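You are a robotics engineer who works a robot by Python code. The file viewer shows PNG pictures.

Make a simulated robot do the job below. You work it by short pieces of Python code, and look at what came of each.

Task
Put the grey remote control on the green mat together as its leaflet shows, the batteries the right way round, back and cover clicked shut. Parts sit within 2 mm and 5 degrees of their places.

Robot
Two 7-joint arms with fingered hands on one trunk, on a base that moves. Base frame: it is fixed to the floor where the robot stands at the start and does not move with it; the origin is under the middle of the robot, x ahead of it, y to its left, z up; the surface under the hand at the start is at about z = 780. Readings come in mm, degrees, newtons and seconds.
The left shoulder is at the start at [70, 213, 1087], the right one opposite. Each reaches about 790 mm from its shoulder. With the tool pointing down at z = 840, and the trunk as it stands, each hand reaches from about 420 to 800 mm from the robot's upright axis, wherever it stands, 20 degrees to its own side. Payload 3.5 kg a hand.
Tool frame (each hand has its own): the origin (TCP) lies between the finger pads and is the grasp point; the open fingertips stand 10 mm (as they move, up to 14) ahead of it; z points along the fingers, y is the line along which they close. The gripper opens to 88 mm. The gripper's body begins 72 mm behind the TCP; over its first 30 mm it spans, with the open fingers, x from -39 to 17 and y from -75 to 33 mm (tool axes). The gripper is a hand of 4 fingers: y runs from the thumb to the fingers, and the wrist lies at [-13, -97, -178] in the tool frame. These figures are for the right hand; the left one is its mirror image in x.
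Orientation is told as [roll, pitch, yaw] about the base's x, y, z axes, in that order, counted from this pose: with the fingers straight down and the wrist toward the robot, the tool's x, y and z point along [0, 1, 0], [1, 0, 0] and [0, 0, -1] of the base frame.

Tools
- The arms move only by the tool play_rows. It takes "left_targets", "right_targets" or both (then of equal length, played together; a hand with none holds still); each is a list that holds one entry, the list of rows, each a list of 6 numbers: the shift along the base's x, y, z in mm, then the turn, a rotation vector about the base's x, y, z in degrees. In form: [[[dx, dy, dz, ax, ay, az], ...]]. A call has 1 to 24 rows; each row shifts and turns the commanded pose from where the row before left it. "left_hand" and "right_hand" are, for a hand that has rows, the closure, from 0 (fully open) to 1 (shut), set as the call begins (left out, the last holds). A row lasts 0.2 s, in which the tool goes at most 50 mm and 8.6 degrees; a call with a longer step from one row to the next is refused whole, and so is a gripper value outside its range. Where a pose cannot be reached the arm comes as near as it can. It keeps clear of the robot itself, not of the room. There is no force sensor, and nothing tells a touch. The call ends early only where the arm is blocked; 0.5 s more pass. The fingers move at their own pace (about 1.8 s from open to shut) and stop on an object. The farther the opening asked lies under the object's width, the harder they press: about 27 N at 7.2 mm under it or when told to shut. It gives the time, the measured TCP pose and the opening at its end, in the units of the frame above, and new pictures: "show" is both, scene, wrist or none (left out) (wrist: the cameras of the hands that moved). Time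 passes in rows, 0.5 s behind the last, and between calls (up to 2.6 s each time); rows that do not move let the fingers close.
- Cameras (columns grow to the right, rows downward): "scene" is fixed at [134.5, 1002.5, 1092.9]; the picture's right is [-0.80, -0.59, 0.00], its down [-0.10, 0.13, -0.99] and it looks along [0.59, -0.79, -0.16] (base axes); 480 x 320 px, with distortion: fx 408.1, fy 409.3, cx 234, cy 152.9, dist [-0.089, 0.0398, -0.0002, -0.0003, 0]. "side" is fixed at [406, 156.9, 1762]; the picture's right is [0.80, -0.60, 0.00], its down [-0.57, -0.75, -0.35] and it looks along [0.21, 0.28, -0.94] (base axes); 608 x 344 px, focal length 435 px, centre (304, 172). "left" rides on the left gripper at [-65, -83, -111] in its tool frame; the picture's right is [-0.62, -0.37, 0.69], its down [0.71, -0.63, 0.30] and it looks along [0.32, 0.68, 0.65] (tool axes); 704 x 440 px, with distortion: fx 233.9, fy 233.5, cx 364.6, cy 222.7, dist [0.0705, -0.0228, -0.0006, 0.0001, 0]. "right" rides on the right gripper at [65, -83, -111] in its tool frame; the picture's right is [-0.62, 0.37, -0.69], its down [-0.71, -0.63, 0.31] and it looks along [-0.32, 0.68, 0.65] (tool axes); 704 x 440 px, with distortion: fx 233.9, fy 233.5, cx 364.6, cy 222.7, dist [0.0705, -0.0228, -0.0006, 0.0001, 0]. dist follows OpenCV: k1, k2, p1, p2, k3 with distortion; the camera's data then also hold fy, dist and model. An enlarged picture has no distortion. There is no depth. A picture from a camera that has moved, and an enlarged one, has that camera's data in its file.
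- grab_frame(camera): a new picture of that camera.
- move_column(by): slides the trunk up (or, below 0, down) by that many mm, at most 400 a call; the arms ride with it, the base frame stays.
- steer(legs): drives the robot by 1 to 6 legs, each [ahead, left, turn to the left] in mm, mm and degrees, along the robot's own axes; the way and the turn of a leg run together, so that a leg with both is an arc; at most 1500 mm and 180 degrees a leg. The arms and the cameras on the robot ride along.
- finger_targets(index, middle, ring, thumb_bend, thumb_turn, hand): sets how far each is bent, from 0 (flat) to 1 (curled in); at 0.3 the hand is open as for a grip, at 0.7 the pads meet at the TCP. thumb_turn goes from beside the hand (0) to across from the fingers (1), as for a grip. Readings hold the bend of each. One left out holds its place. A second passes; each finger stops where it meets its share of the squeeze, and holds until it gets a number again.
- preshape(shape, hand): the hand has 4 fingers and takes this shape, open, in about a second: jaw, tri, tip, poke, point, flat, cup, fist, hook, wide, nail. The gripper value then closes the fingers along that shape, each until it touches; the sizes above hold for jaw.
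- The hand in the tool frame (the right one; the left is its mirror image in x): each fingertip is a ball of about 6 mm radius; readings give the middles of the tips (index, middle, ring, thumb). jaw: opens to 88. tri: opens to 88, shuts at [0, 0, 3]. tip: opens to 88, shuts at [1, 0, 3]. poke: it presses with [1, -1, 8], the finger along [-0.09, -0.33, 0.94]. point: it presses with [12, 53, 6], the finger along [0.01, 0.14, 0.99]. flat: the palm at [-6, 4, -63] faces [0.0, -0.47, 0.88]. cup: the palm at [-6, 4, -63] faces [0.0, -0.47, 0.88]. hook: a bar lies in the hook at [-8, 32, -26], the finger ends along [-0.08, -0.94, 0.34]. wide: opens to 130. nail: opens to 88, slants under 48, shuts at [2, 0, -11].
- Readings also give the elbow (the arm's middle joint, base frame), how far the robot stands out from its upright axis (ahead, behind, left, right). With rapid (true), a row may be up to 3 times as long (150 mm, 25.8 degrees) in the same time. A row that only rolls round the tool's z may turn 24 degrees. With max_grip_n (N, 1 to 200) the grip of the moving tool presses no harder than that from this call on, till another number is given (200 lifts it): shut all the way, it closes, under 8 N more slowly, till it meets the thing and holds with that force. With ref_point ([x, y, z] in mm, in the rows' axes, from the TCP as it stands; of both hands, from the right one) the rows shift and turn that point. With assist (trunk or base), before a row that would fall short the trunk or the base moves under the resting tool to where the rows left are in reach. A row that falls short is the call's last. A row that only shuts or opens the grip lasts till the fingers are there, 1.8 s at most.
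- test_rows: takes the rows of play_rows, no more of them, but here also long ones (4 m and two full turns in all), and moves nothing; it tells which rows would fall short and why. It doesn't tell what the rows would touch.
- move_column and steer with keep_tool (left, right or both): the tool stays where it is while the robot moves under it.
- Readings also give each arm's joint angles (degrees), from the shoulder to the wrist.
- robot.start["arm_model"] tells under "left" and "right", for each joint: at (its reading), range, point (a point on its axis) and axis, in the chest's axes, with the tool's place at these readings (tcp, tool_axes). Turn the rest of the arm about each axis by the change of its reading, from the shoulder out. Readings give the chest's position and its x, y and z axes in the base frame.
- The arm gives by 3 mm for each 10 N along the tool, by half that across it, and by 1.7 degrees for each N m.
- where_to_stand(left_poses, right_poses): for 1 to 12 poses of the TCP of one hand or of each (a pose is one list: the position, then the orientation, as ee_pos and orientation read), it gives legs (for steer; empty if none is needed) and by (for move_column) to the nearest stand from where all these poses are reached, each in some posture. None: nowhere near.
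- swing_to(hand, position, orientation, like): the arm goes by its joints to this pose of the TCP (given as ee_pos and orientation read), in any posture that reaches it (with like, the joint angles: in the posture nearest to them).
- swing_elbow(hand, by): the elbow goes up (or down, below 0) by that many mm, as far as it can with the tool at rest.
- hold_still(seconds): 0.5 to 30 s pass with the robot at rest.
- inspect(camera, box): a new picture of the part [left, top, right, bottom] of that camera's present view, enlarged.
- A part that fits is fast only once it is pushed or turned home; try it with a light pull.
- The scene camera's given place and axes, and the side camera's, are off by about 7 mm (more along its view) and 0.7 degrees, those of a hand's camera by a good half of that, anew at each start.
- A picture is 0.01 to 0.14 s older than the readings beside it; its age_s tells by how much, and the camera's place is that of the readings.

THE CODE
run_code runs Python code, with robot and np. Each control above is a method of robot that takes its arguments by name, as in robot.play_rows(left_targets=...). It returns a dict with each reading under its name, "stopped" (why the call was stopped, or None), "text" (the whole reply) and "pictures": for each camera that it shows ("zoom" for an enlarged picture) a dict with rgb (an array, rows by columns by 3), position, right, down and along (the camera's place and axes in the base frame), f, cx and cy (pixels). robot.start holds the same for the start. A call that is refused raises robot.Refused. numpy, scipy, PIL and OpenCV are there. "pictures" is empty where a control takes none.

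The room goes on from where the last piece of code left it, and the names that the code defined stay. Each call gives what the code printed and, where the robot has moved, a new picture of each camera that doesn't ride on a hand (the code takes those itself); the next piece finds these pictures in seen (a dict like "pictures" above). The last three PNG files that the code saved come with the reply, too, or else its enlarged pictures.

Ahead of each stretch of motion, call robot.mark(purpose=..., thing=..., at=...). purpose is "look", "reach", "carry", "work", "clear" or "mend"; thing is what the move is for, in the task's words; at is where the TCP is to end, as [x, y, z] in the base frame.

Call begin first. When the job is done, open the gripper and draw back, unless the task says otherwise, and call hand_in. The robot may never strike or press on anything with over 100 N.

Request:
begin()

```text
The code runs in /workdir/runs/start0.
time: 0.0
left_ee_pos: [346.1, 390.9, 1095.0]
left_orientation: [-0.2, 0.1, 0.1]
left_opening: 87.3
left_shape: jaw
left_bend: [0.3, 0.3, 0.3, 0.3, 0.97]
left_fingertips: [[-5.0, 49.4, 2.0], [9.2, 50.6, 2.8], [23.7, 50.8, 0.1], [0.5, -49.3, 0.7]]
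left_joint angles: [163.0, -12.9, -79.1, 123.3, -67.8, -27.6, -22.6]
left_elbow: [161.5, 173.7, 1364.1]
right_ee_pos: [557.7, 66.3, 992.9]
right_orientation: [-0.1, 0.1, 0.0]
right_opening: 87.7
right_shape: jaw
right_bend: [0.3, 0.3, 0.3, 0.3, 0.97]
right_fingertips: [[5.1, 49.1, 1.4], [-8.8, 49.5, 3.1], [-23.2, 49.4, 0.9], [-0.5, -50.1, 1.1]]
right_joint angles: [122.5, -7.1, 73.9, 70.1, 73.9, -0.9, -12.0]
right_elbow: [319.1, -148.0, 1238.8]
trunk travel left (down, up): [-650.0, 190.0]
robot x, y, heading: [-0.3, 0.4, 0.3]
stands out: [622.0, 265.0, 450.0, 271.0]
chest position: [1.5, 0.6, 1086.2]
chest axes: [[1.0, 0.0, -0.0027], [0.0, 1.0, -0.0012], [0.0027, 0.0012, 1.0]]
at 0 s; pictures: scene, side
```

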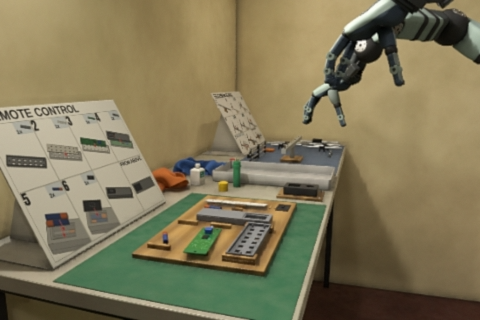

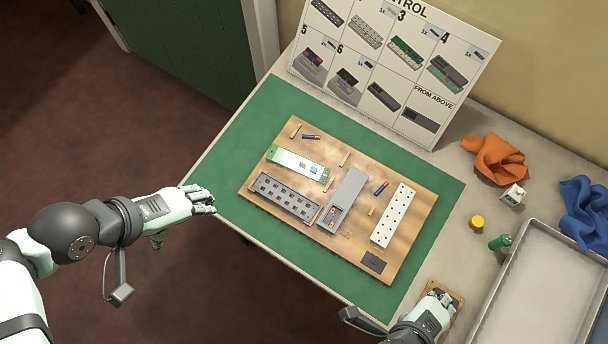

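```python
from PIL import Image
import json
def save(p,name):
    Image.fromarray(p['rgb']).save(name)
print(robot.start.keys())
for k,p in robot.start['pictures'].items():
    print(k,{a:b for a,b in p.items() if a!='rgb'})
r=robot.inspect(camera='scene',box=[0,90,180,280]); z1=r['pictures']['zoom']; save(z1,'a.png'); print(z1['rgb'].shape)
r=robot.inspect(camera='side',box=[280,0,510,160]); z2=r['pictures']['zoom']; save(z2,'b.png')
r=robot.inspect(camera='side',box=[230,105,450,295]); z3=r['pictures']['zoom']; save(z3,'c.png');print({a:b for a,b in z3.items() if a!='rgb'})
print(robot.start['arm_model'])
```

```text
dict_keys(['stopped', 'text', 'time', 'left_ee_pos', 'left_orientation', 'left_opening', 'left_shape', 'left_bend', 'left_fingertips', 'left_joint angles', 'left_elbow', 'right_ee_pos', 'right_orientation', 'right_opening', 'right_shape', 'right_bend', 'right_fingertips', 'right_joint angles', 'right_elbow', 'trunk travel left (down, up)', 'robot x, y, heading', 'stands out', 'chest position', 'chest axes', 'pictures', 'arm_model'])
scene {'position': array([ 134.5, 1002.5, 1092.9]), 'right': array([-0.8039, -0.5948,  0.    ]), 'down': array([-0.0977,  0.1321, -0.9864]), 'along': array([ 0.5867, -0.793 , -0.1643]), 'f': 408.1, 'cx': 234.0, 'cy': 152.9, 'fy': 409.3, 'dist': array([-0.089 ,  0.0398, -0.0002, -0.0003,  0.    ]), 'model': 'radial', 'age_s': 0.104}
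right {'position': array([ 473.7,  132.3, 1106.7]), 'right': array([ 0.3685, -0.6196,  0.693 ]), 'down': array([-0.6315, -0.7139, -0.3026]), 'along': array([ 0.6822, -0.3262, -0.6544]), 'f': 233.9, 'cx': 364.6, 'cy': 222.7, 'fy': 233.5, 'dist': array([ 0.0705, -0.0228, -0.0006,  0.0001,  0.    ]), 'model': 'radial', 'age_s': 0.114}
left {'position': array([ 262.2,  323.4, 1207.2]), 'right': array([-0.3693, -0.6209, -0.6916]), 'down': array([-0.6304,  0.7141, -0.3045]), 'along': array([ 0.6828,  0.3235, -0.6551]), 'f': 233.9, 'cx': 364.6, 'cy': 222.7, 'fy': 233.5, 'dist': array([ 0.0705, -0.0228, -0.0006,  0.0001,  0.    ]), 'model': 'radial', 'age_s': 0.109}
side {'position': array([ 406. ,  156.9, 1762. ]), 'right': array([ 0.7977, -0.603 ,  0.    ]), 'down': array([-0.5653, -0.7479, -0.3479]), 'along': array([ 0.2098,  0.2776, -0.9375]), 'f': 435.2, 'cx': 304.0, 'cy': 172.0, 'age_s': 0.125}
(320, 480, 3)
{'position': array([ 406. ,  156.9, 1762. ]), 'right': array([ 0.7977, -0.603 ,  0.    ]), 'down': array([-0.5653, -0.7479, -0.3479]), 'along': array([ 0.2098,  0.2776, -0.9375]), 'f': 788.0, 'cx': 238.8, 'cy': 121.3, 'age_s': 0.125}
{'left': {'at': [162.97, -12.89, -79.13, 123.34, -67.82, -27.63, -22.56], 'range': [[-66.0, 170.0], [-23.0, 147.0], [-147.0, 147.0], [2.0, 144.0], [-84.0, 84.0], [-115.0, 115.0], [-172.0, 172.0]], 'point': [[67.1, 144.1, 0.5], [67.1, 211.6, 0.6], [92.1, 191.7, 83.2], [157.6, 173.1, 280.3], [179.1, 387.4, 220.6], [242.5, 400.3, 188.4], [275.8, 400.3, 144.6]], 'axis': [[0.0, -1.0, -0.0012], [-0.957, -0.0003, 0.2902], [-0.2829, 0.2243, -0.9326], [-0.9276, 0.1835, 0.3255], [0.3705, 0.3387, 0.8649], [0.3053, -0.9238, 0.231], [-0.6053, -0.001, 0.796]], 'slides': [False, False, False, False, False, False, False], 'tcp': [340.2, 387.9, 11.0], 'tool_axes':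 [[0.0001, 1.0, 0.0013], [1.0, -0.0001, 0.0044], [0.0044, 0.0013, -1.0]]}, 'right': {'at': [122.5, -7.1, 73.93, 70.14, 73.87, -0.91, -11.98], 'range': [[-66.0, 170.0], [-23.0, 147.0], [-147.0, 147.0], [2.0, 144.0], [-84.0, 84.0], [-115.0, 115.0], [-172.0, 172.0]], 'point': [[67.1, -146.7, 0.2], [67.1, -214.2, 0.1], [141.0, -203.3, 47.5], [315.0, -150.3, 149.6], [410.5, 51.7, 145.7], [455.1, 51.6, 88.8], [488.4, 51.6, 45.0]], 'axis': [[0.0, -1.0, -0.0012], [0.5396, 0.001, -0.8419], [0.8355, 0.1229, 0.5356], [-0.5473, 0.2737, 0.7909], [-0.769, 0.2084, -0.6043], [-0.1652, -0.978, -0.1271], [0.6052, 0.0012, -0.7961]], 'slides': [False, False, False, False, False, False, False], 'tcp': [552.7, 64.4, -88.6], 'tool_axes': [[-0.0001, 1.0, 0.0015], [1.0, 0.0001, 0.0042], [0.0042, 0.0015, -1.0]]}}
at 0 s; pictures: a.png, b.png, c.png
```

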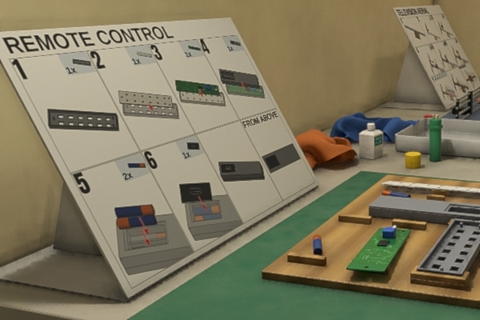

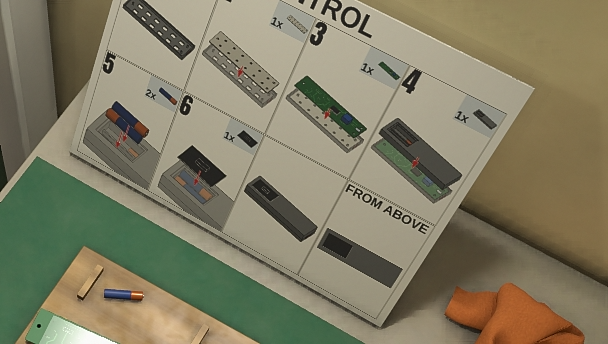

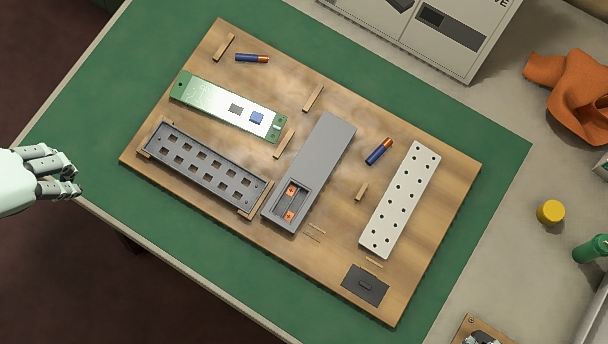

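```python
def zoom(cam,box,name=None,scale=1):
    r=robot.inspect(camera=cam,box=box); z=r['pictures']['zoom']
    if name:
        im=Image.fromarray(z['rgb'])
        if scale!=1: im=im.resize((int(im.width*scale),int(im.height*scale)),Image.LANCZOS)
        im.save(name)
    return z
zoom('side',[295,0,400,60],'a.png',1.7)
zoom('side',[380,15,485,95],'b.png',1.7)
zoom('side',[285,35,390,110],'c.png',1.7)
```

```text
at 0 s; pictures: a.png, b.png, c.png
```

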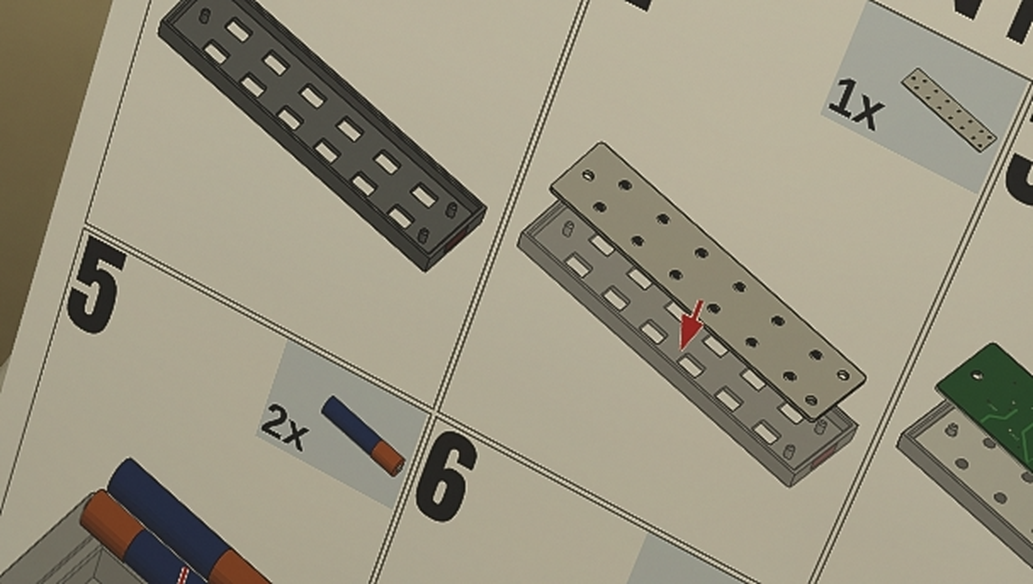

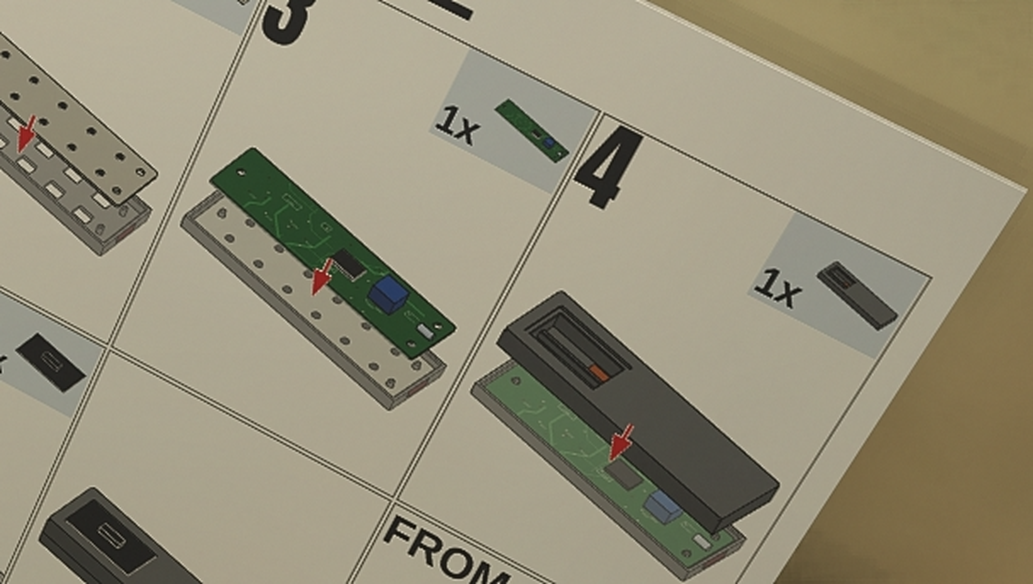

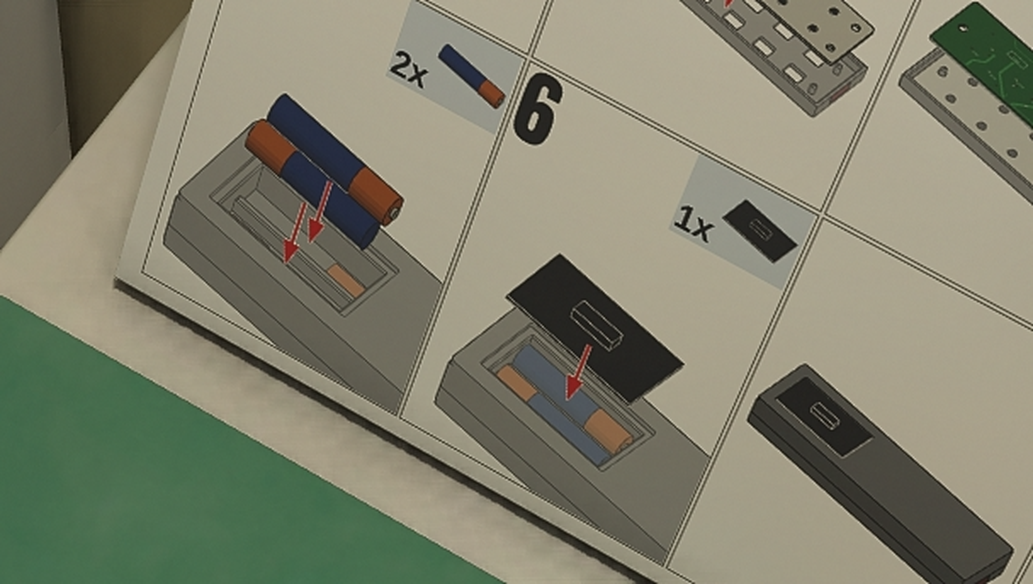

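```python
zoom('scene',[0,115,85,175],'a.png',2)
zoom('scene',[65,110,145,165],'b.png',2)
zoom('scene',[25,180,125,255],'c.png',2)
```

```text
at 0 s; pictures: a.png, b.png, c.png
```

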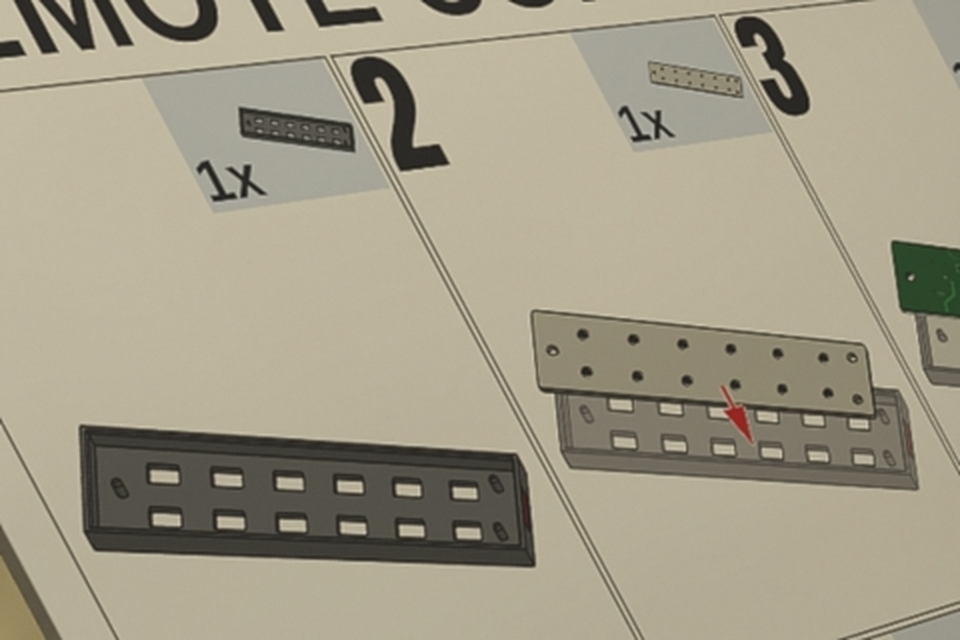

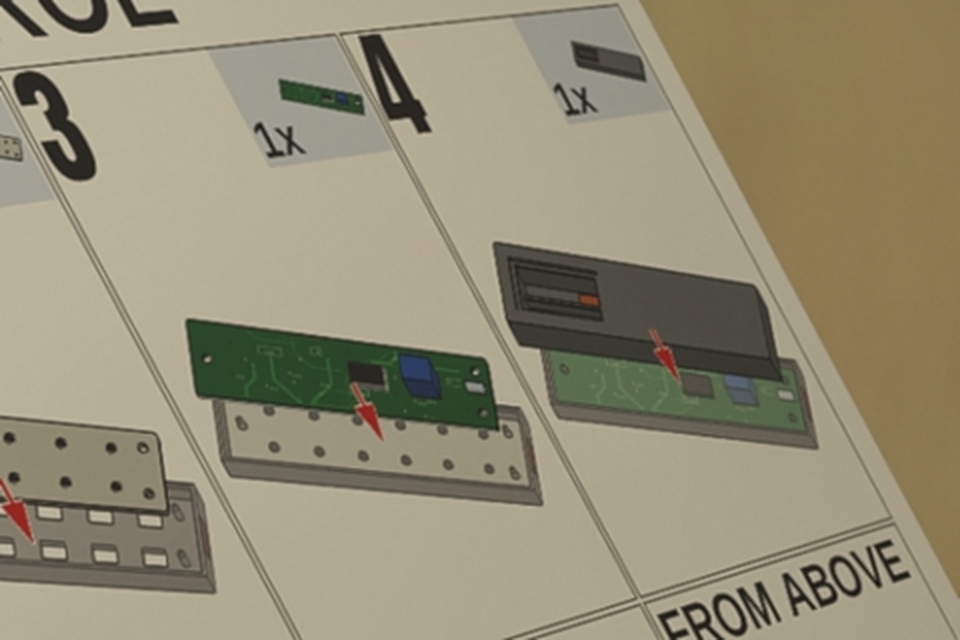

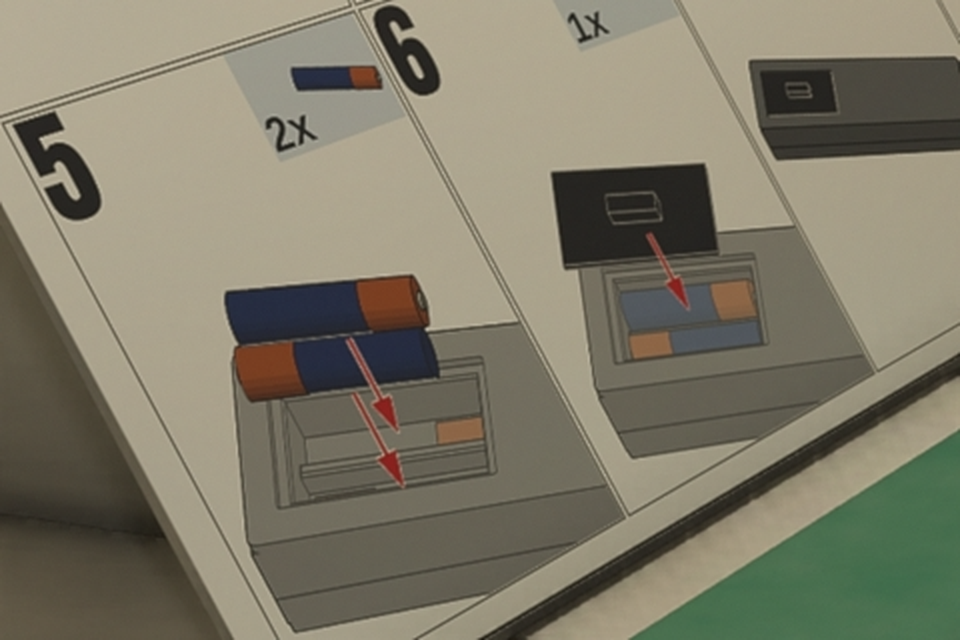

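```python
zA=zoom('side',[245,135,345,232],'a.png',2)
zB=zoom('side',[305,160,400,240],'b.png',2)
zC=zoom('side',[345,175,430,285],'c.png',2)
```

```text
at 0 s; pictures: a.png, b.png, c.png
```

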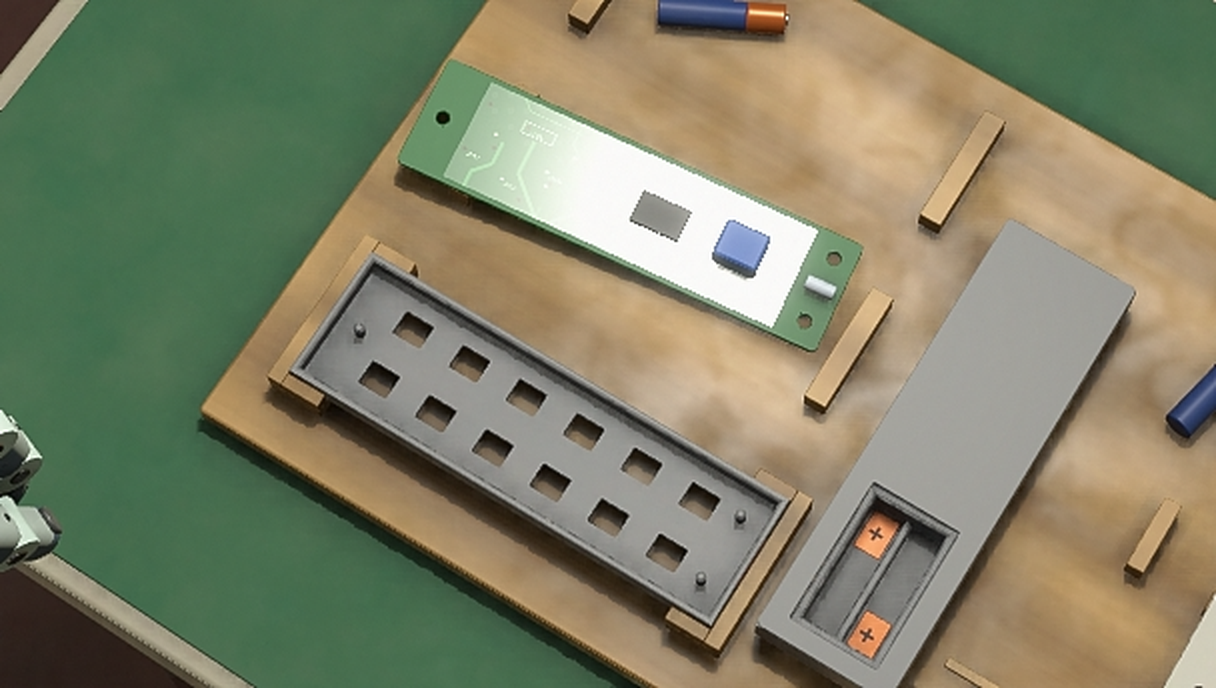

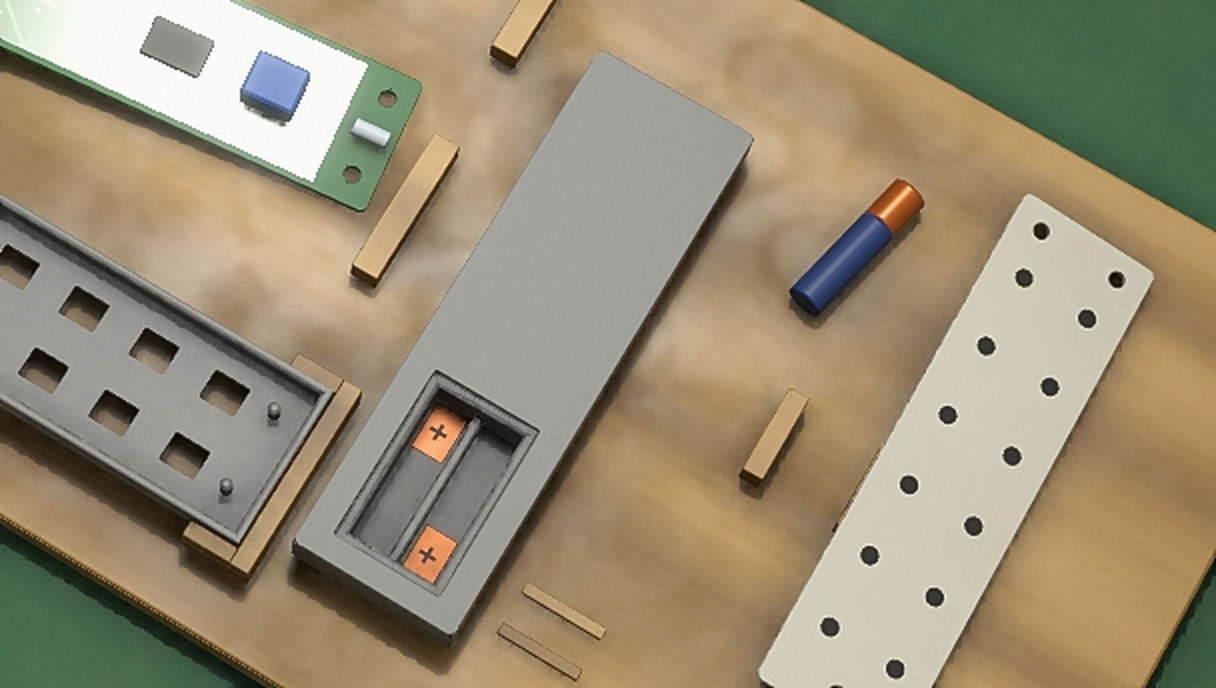

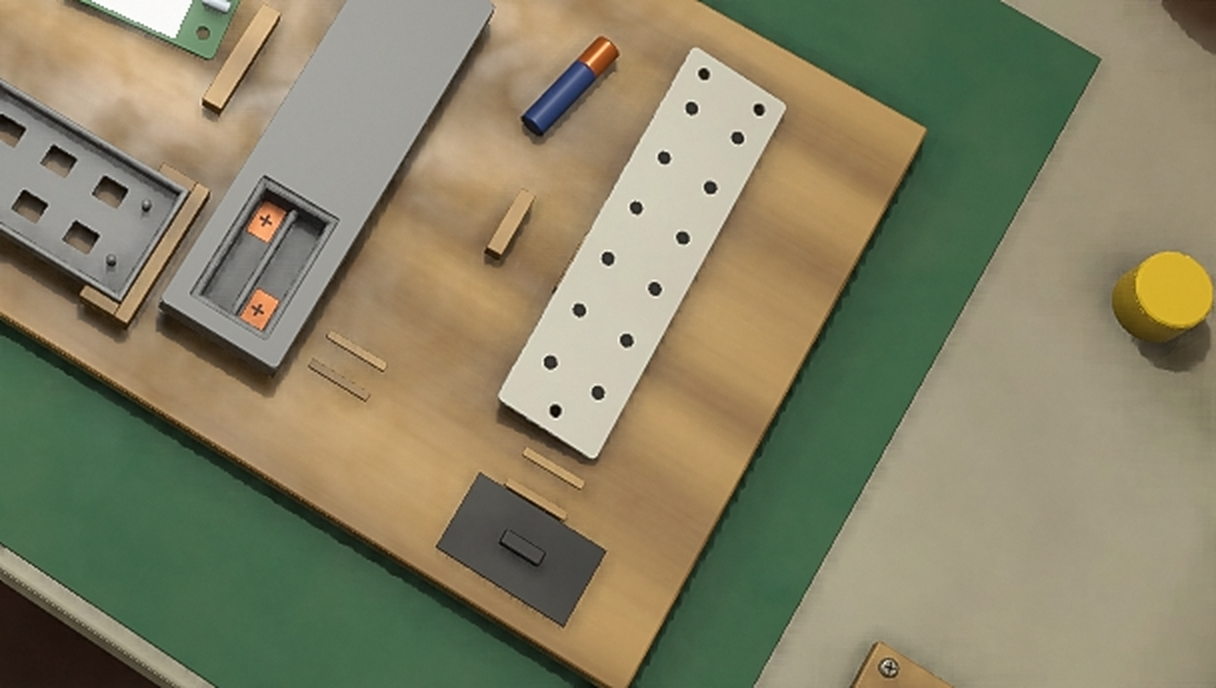

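```python
sA=zoom('scene',[125,190,305,285],'a.png',2.4)
sB=zoom('scene',[135,215,225,265],'b.png',2.4)
sC=zoom('scene',[205,190,295,270],'c.png',2.4)
for z in (sA,sB,sC): print({a:b for a,b in z.items() if a!='rgb'})
```

```text
{'position': array([ 134.5, 1002.5, 1092.9]), 'right': array([-0.8039, -0.5948,  0.    ]), 'down': array([-0.0977,  0.1321, -0.9864]), 'along': array([ 0.5867, -0.793 , -0.1643]), 'f': 1073.6, 'cx': 290.9, 'cy': -64.7, 'age_s': 0.104}
{'position': array([ 134.5, 1002.5, 1092.9]), 'right': array([-0.8039, -0.5948,  0.    ]), 'down': array([-0.0977,  0.1321, -0.9864]), 'along': array([ 0.5867, -0.793 , -0.1643]), 'f': 2149.3, 'cx': 527.4, 'cy': -301.1, 'age_s': 0.104}
{'position': array([ 134.5, 1002.5, 1092.9]), 'right': array([-0.8039, -0.5948,  0.    ]), 'down': array([-0.0977,  0.1321, -0.9864]), 'along': array([ 0.5867, -0.793 , -0.1643]), 'f': 1616.2, 'cx': 175.7, 'cy': -146.9, 'age_s': 0.104}
at 0 s; pictures: a.png, b.png, c.png
```

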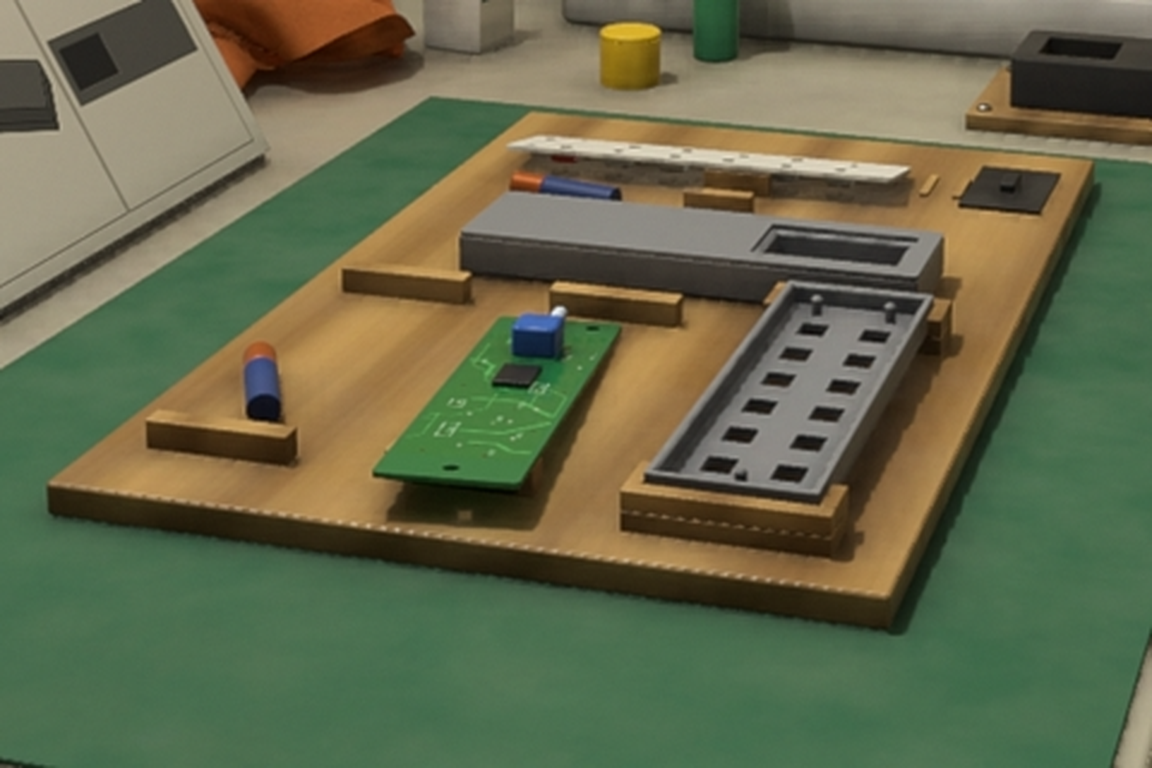

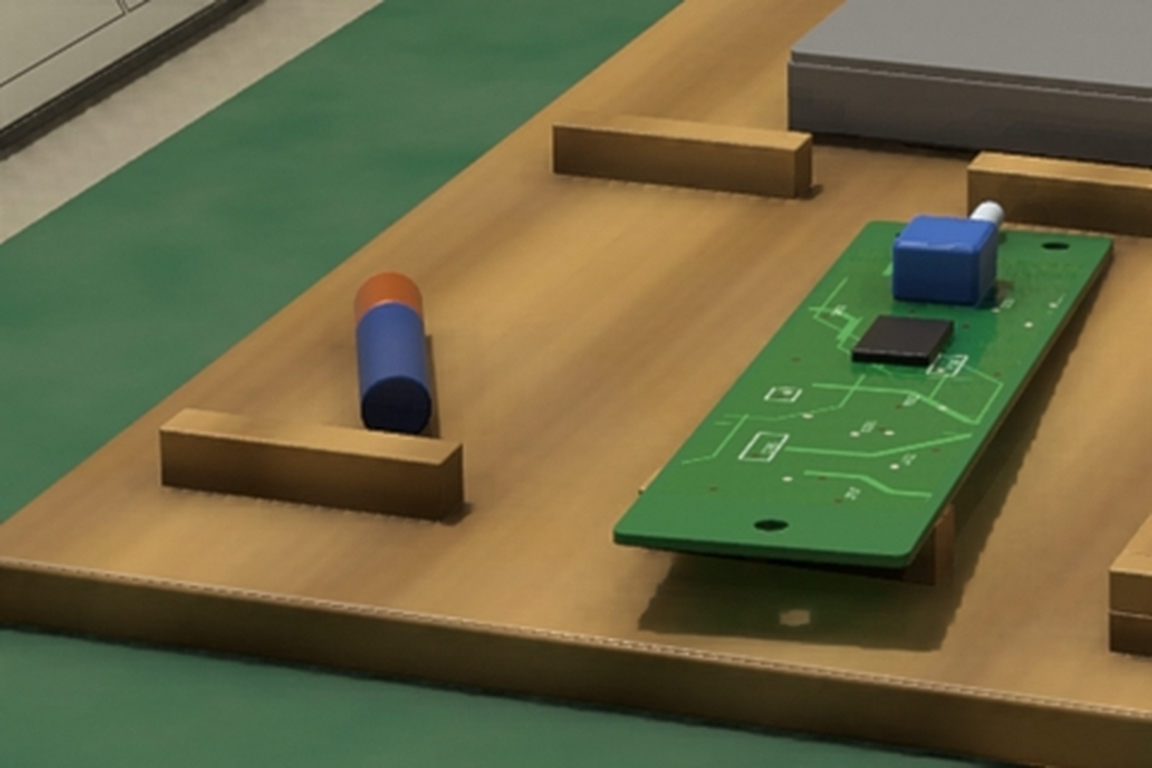

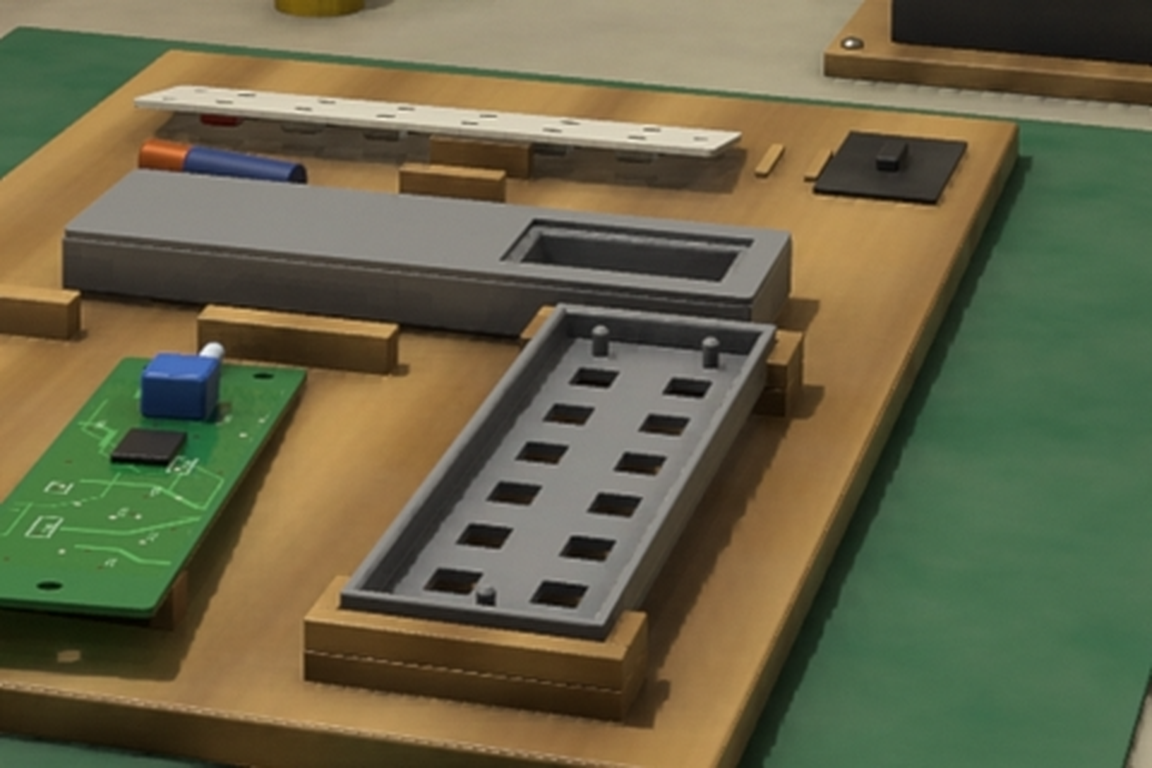

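```python
L0=robot.grab_frame(camera='left')['pictures']['left']; R0=robot.grab_frame(camera='right')['pictures']['right']
Image.fromarray(L0['rgb']).resize((1408,880),Image.LANCZOS).save('a.png');Image.fromarray(R0['rgb']).resize((1408,880),Image.LANCZOS).save('b.png')
import time
```

```text
at 0 s; pictures: a.png, b.png
```

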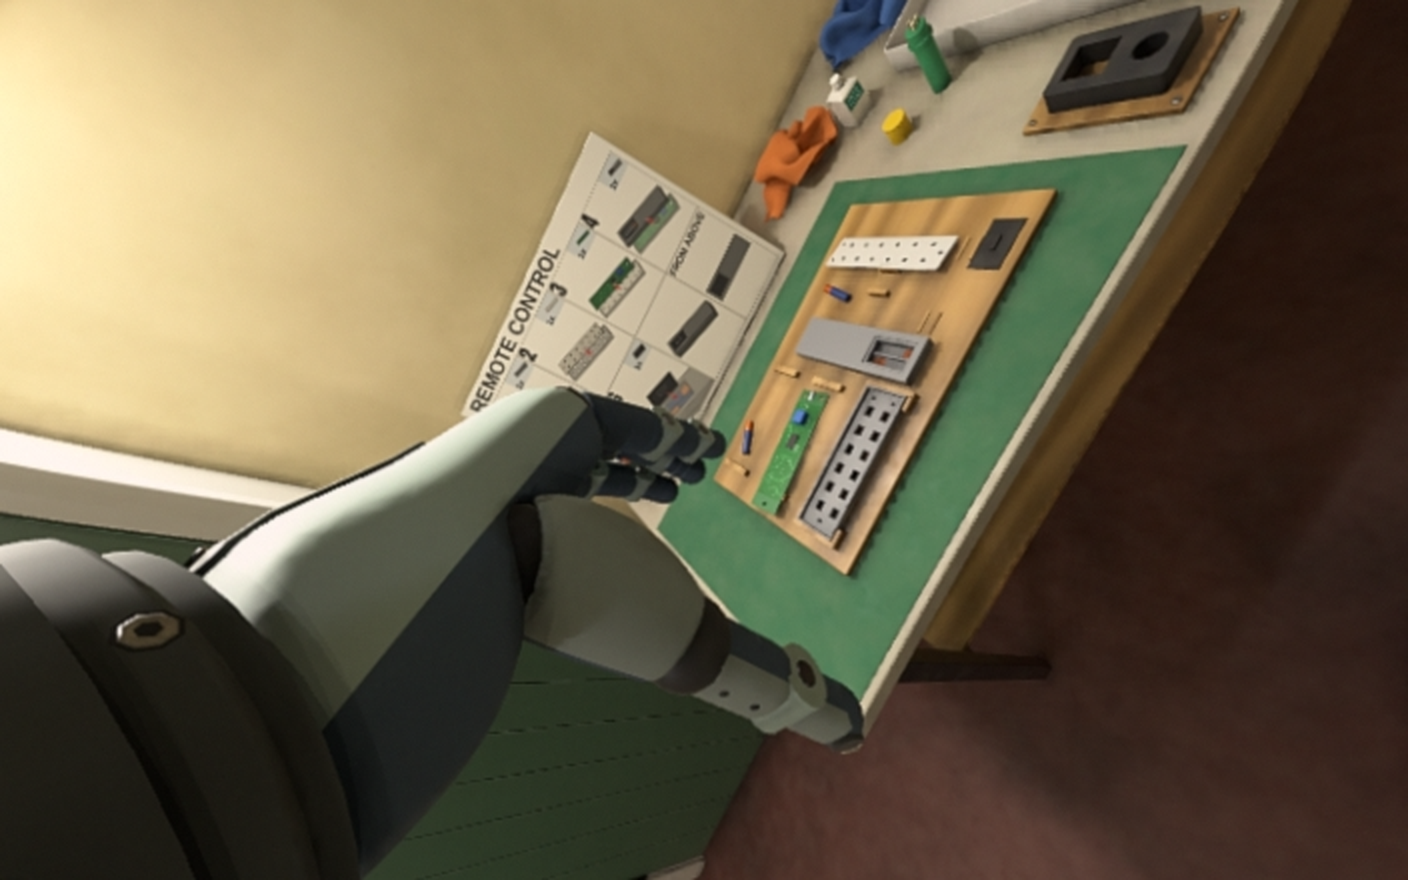

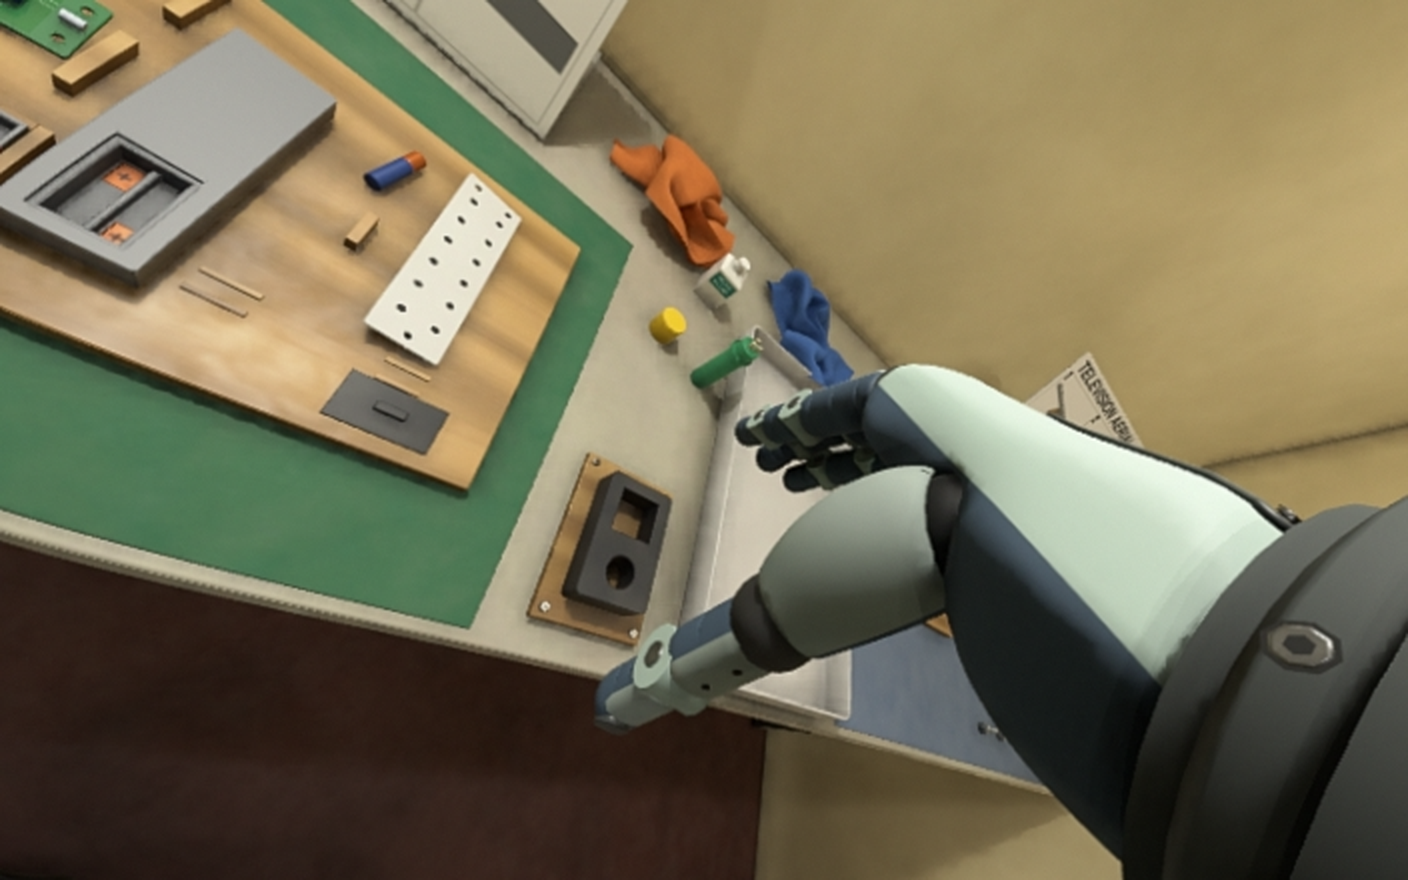

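```python
import cv2, pickle
from scipy.spatial.transform import Rotation as Rot
from scipy.optimize import least_squares
from PIL import ImageDraw
np.set_printoptions(precision=2,suppress=True,linewidth=160)
def camR(p):
    R=np.array([p['right'],p['down'],p['along']],float)
    U,_,Vt=np.linalg.svd(R); return U@Vt
def Kof(p): return np.array([[p['f'],0,p['cx']],[0,p.get('fy',p['f']),p['cy']],[0,0,1.]])
def proj0(p,P,R=None,C=None):
    P=np.atleast_2d(np.array(P,float)); R=camR(p) if R is None else R; C=np.array(p['position']) if C is None else C
    X=(P-C)@R.T; x=X[:,0]/X[:,2]; y=X[:,1]/X[:,2]
    if 'dist' in p and p['dist'] is not None:
        k1,k2,p1,p2,k3=p['dist']; r2=x*x+y*y; d=1+k1*r2+k2*r2**2+k3*r2**3
        x,y=x*d+2*p1*x*y+p2*(r2+2*x*x), y*d+p1*(r2+2*y*y)+2*p2*x*y
    return np.stack([p['f']*x+p['cx'],p.get('fy',p['f'])*y+p['cy']],1)
def ray0(p,uv,R=None):
    uv=np.atleast_2d(np.array(uv,float)); R=camR(p) if R is None else R
    if 'dist' in p and p['dist'] is not None:
        n=cv2.undistortPoints(uv.reshape(-1,1,2),Kof(p),np.array(p['dist'])).reshape(-1,2)
    else: n=(uv-[p['cx'],p['cy']])/p['f']
    d=np.c_[n,np.ones(len(n))]@R
    return d/np.linalg.norm(d,axis=1,keepdims=True)
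def onz0(p,uv,z):
    d=ray0(p,uv); C=np.array(p['position']); return C+d*((z-C[2])/d[:,2])[:,None]
S0=robot.start['pictures']['side']; C0=robot.start['pictures']['scene']
# board corners
print(onz0(S0,[[293,114],[438,196],[390,285],[238,193]],790))
for nm,uv in dict(shell=[[262,171],[321,205],[311,226],[251,191]],pcb=[[274,143],[330,168],[322,184],[266,158]],back=[[351,167],[367,175],[335,233],[317,223]],mat=[[402,183],[416,191],[386,249],[371,240]],cover=[[368,251],[387,263],[381,274],[361,262]],bat=[[310,136],[382,188]]).items():
    print(nm,onz0(S0,uv,805))
for cam,box in (('left',[355,85,535,295]),('right',[0,0,300,250])):
    z=zoom(cam,box,cam+'.png',1.7); print(z['rgb'].shape,{a:b for a,b in z.items() if a!='rgb'})
```

```text
[[695.02 584.99 790.  ]
 [837.03 208.37 790.  ]
 [614.66 123.06 790.  ]
 [468.68 496.   790.  ]]
shell [[543.01 501.69 805.  ]
 [602.68 352.79 805.  ]
 [554.8  327.74 805.  ]
 [494.36 476.69 805.  ]]
pcb [[607.46 543.09 805.  ]
 [675.03 411.35 805.  ]
 [635.58 391.33 805.  ]
 [569.57 522.91 805.  ]]
back [[716.05 383.5  805.  ]
 [733.22 345.39 805.  ]
 [587.82 282.83 805.  ]
 [569.74 325.07 805.  ]]
mat [[785.38 281.17 805.  ]
 [798.18 247.04 805.  ]
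 [655.13 187.19 805.  ]
 [641.69 222.39 805.  ]]
cover [[620.69 207.71 805.  ]
 [636.88 162.76 805.  ]
 [611.14 152.76 805.  ]
 [593.11 198.54 805.  ]]
bat [[687.77 505.61 805.  ]
 [740.33 299.9  805.  ]]
(442, 704, 3) {'position': array([ 262.2,  323.4, 1207.2]), 'right': array([-0.37, -0.62, -0.69]), 'down': array([-0.63,  0.71, -0.3 ]), 'along': array([ 0.68,  0.32, -0.66]), 'f': 499.0, 'cx': 185.7, 'cy': 288.0, 'age_s': 0.109}
(442, 704, 3) {'position': array([ 473.7,  132.3, 1106.7]), 'right': array([ 0.37, -0.62,  0.69]), 'down': array([-0.63, -0.71, -0.3 ]), 'along': array([ 0.68, -0.33, -0.65]), 'f': 394.8, 'cx': 697.6, 'cy': 395.5, 'age_s': 0.114}
at 0 s; pictures: left.png, right.png
```

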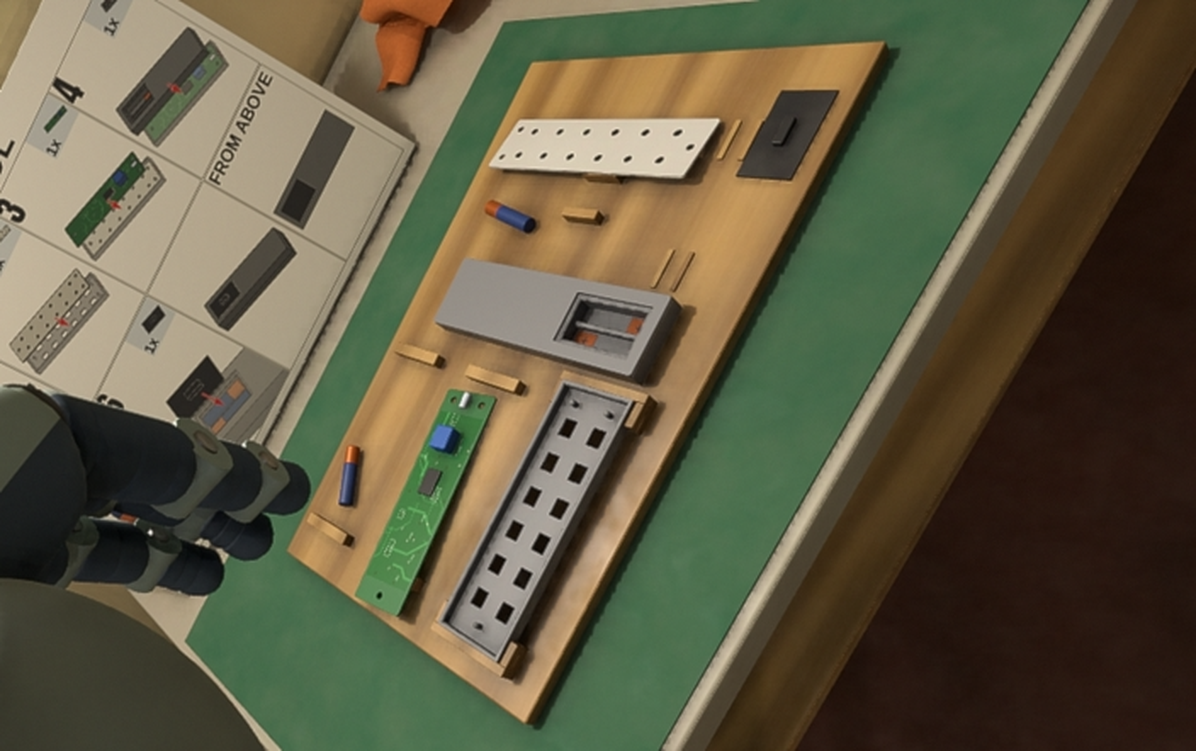

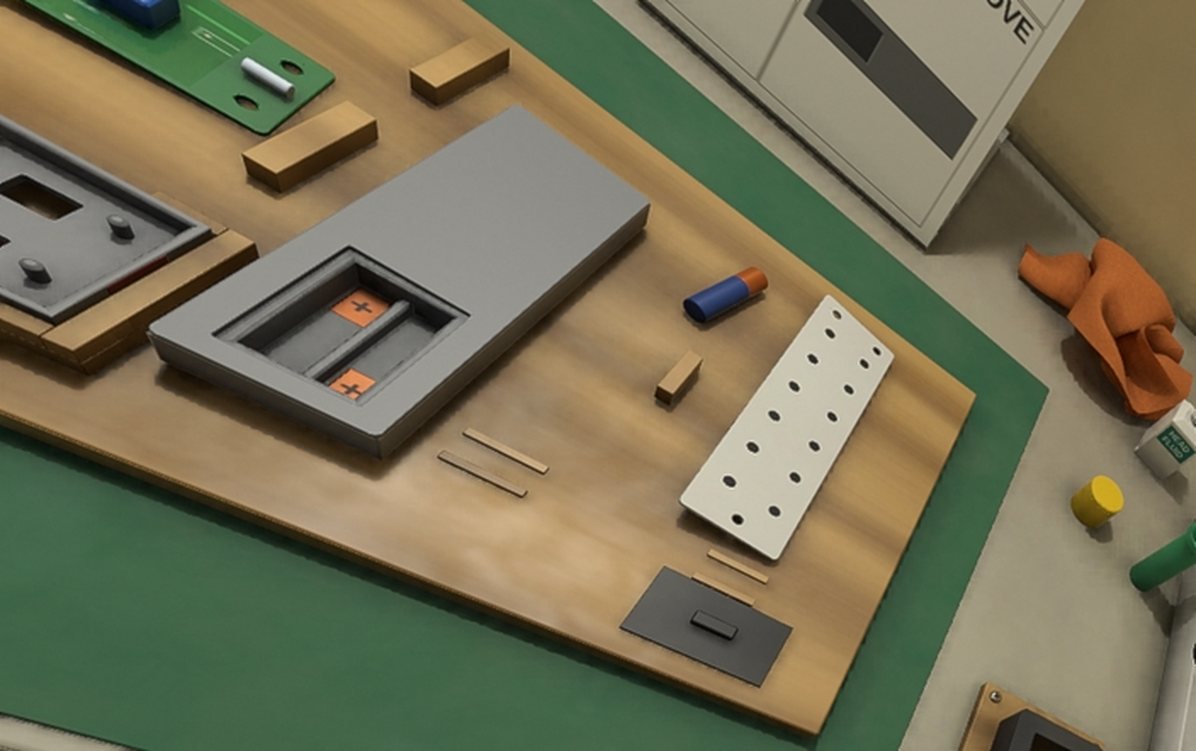

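```python
SZ={'side':(608,344),'scene':(480,320),'left':(704,440),'right':(704,440)}
def mosaic(cam,box,k=6.0):
    W,H=SZ[cam]; bw,bh=W/k,H/k
    l,t,r,b=box; l=max(l,0);t=max(t,0);r=min(r,W);b=min(b,H)
    ov=0.85 if cam in('left','right') else 0.92
    nx=max(1,int(np.ceil((r-l-bw)/(bw*ov)))+1); ny=max(1,int(np.ceil((b-t-bh)/(bh*ov)))+1)
    xs=np.linspace(l,r-bw,nx) if nx>1 else [np.clip((l+r-bw)/2,0,W-bw)]
    ys=np.linspace(t,b-bh,ny) if ny>1 else [np.clip((t+b-bh)/2,0,H-bh)]
    tiles=[]
    for y in ys:
        for x in xs:
            tiles.append(robot.inspect(camera=cam,box=[int(x),int(y),min(W,int(x)+int(np.ceil(bw))),min(H,int(y)+int(np.ceil(bh)))])['pictures']['zoom'])
    f=float(np.median([z['f'] for z in tiles]))
    ex=np.array([[-z['cx']/z['f'],-z['cy']/z['f'],(z['rgb'].shape[1]-z['cx'])/z['f'],(z['rgb'].shape[0]-z['cy'])/z['f']] for z in tiles])
    x0,y0=ex[:,0].min(),ex[:,1].min(); x1,y1=ex[:,2].max(),ex[:,3].max()
    cx,cy=-x0*f,-y0*f; Wm,Hm=int((x1-x0)*f),int((y1-y0)*f)
    acc=np.zeros((Hm,Wm,3),np.float32); ws=np.zeros((Hm,Wm),np.float32)
    for z in tiles:
        s=f/z['f']; h,w=z['rgb'].shape[:2]
        M=np.array([[s,0,(0.5-z['cx'])*s+cx-0.5],[0,s,(0.5-z['cy'])*s+cy-0.5]])
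        wx=np.minimum(np.arange(w),np.arange(w)[::-1]);wy=np.minimum(np.arange(h),np.arange(h)[::-1])
        wt=(np.clip(np.minimum(wx[None,:],wy[:,None])-1,0,20)).astype(np.float32)
        wi=cv2.warpAffine(wt,M,(Wm,Hm))
        acc+=cv2.warpAffine(z['rgb'].astype(np.float32),M,(Wm,Hm),flags=cv2.INTER_CUBIC,borderMode=cv2.BORDER_REPLICATE)*wi[...,None]; ws+=wi
    out={a:tiles[0][a] for a in('position','right','down','along')}
    out.update(f=f,cx=cx,cy=cy,rgb=np.clip(acc/np.maximum(ws,1e-6)[...,None],0,255).astype(np.uint8),cam=cam)
    return out
t0=time.time()
MS=mosaic('side',[225,105,450,295]); MC=mosaic('scene',[120,185,310,290]); ML=mosaic('left',[350,85,540,295]); MR=mosaic('right',[0,0,300,250])
print(time.time()-t0,[(m['rgb'].shape,m['f']) for m in(MS,MC,ML,MR)])
pickle.dump((MS,MC,ML,MR),open('m0.pkl','wb'))
save(MS,'a.png');save(MC,'b.png');save(ML,'c.png')
```

```text
37.46559500694275 [((1126, 1337, 3), 2581.3), ((624, 1137, 3), 2384.2), ((1246, 1127, 3), 1406.8000000000002), ((1599, 1967, 3), 1426.85)]
at 0 s; pictures: a.png, b.png, c.png
```

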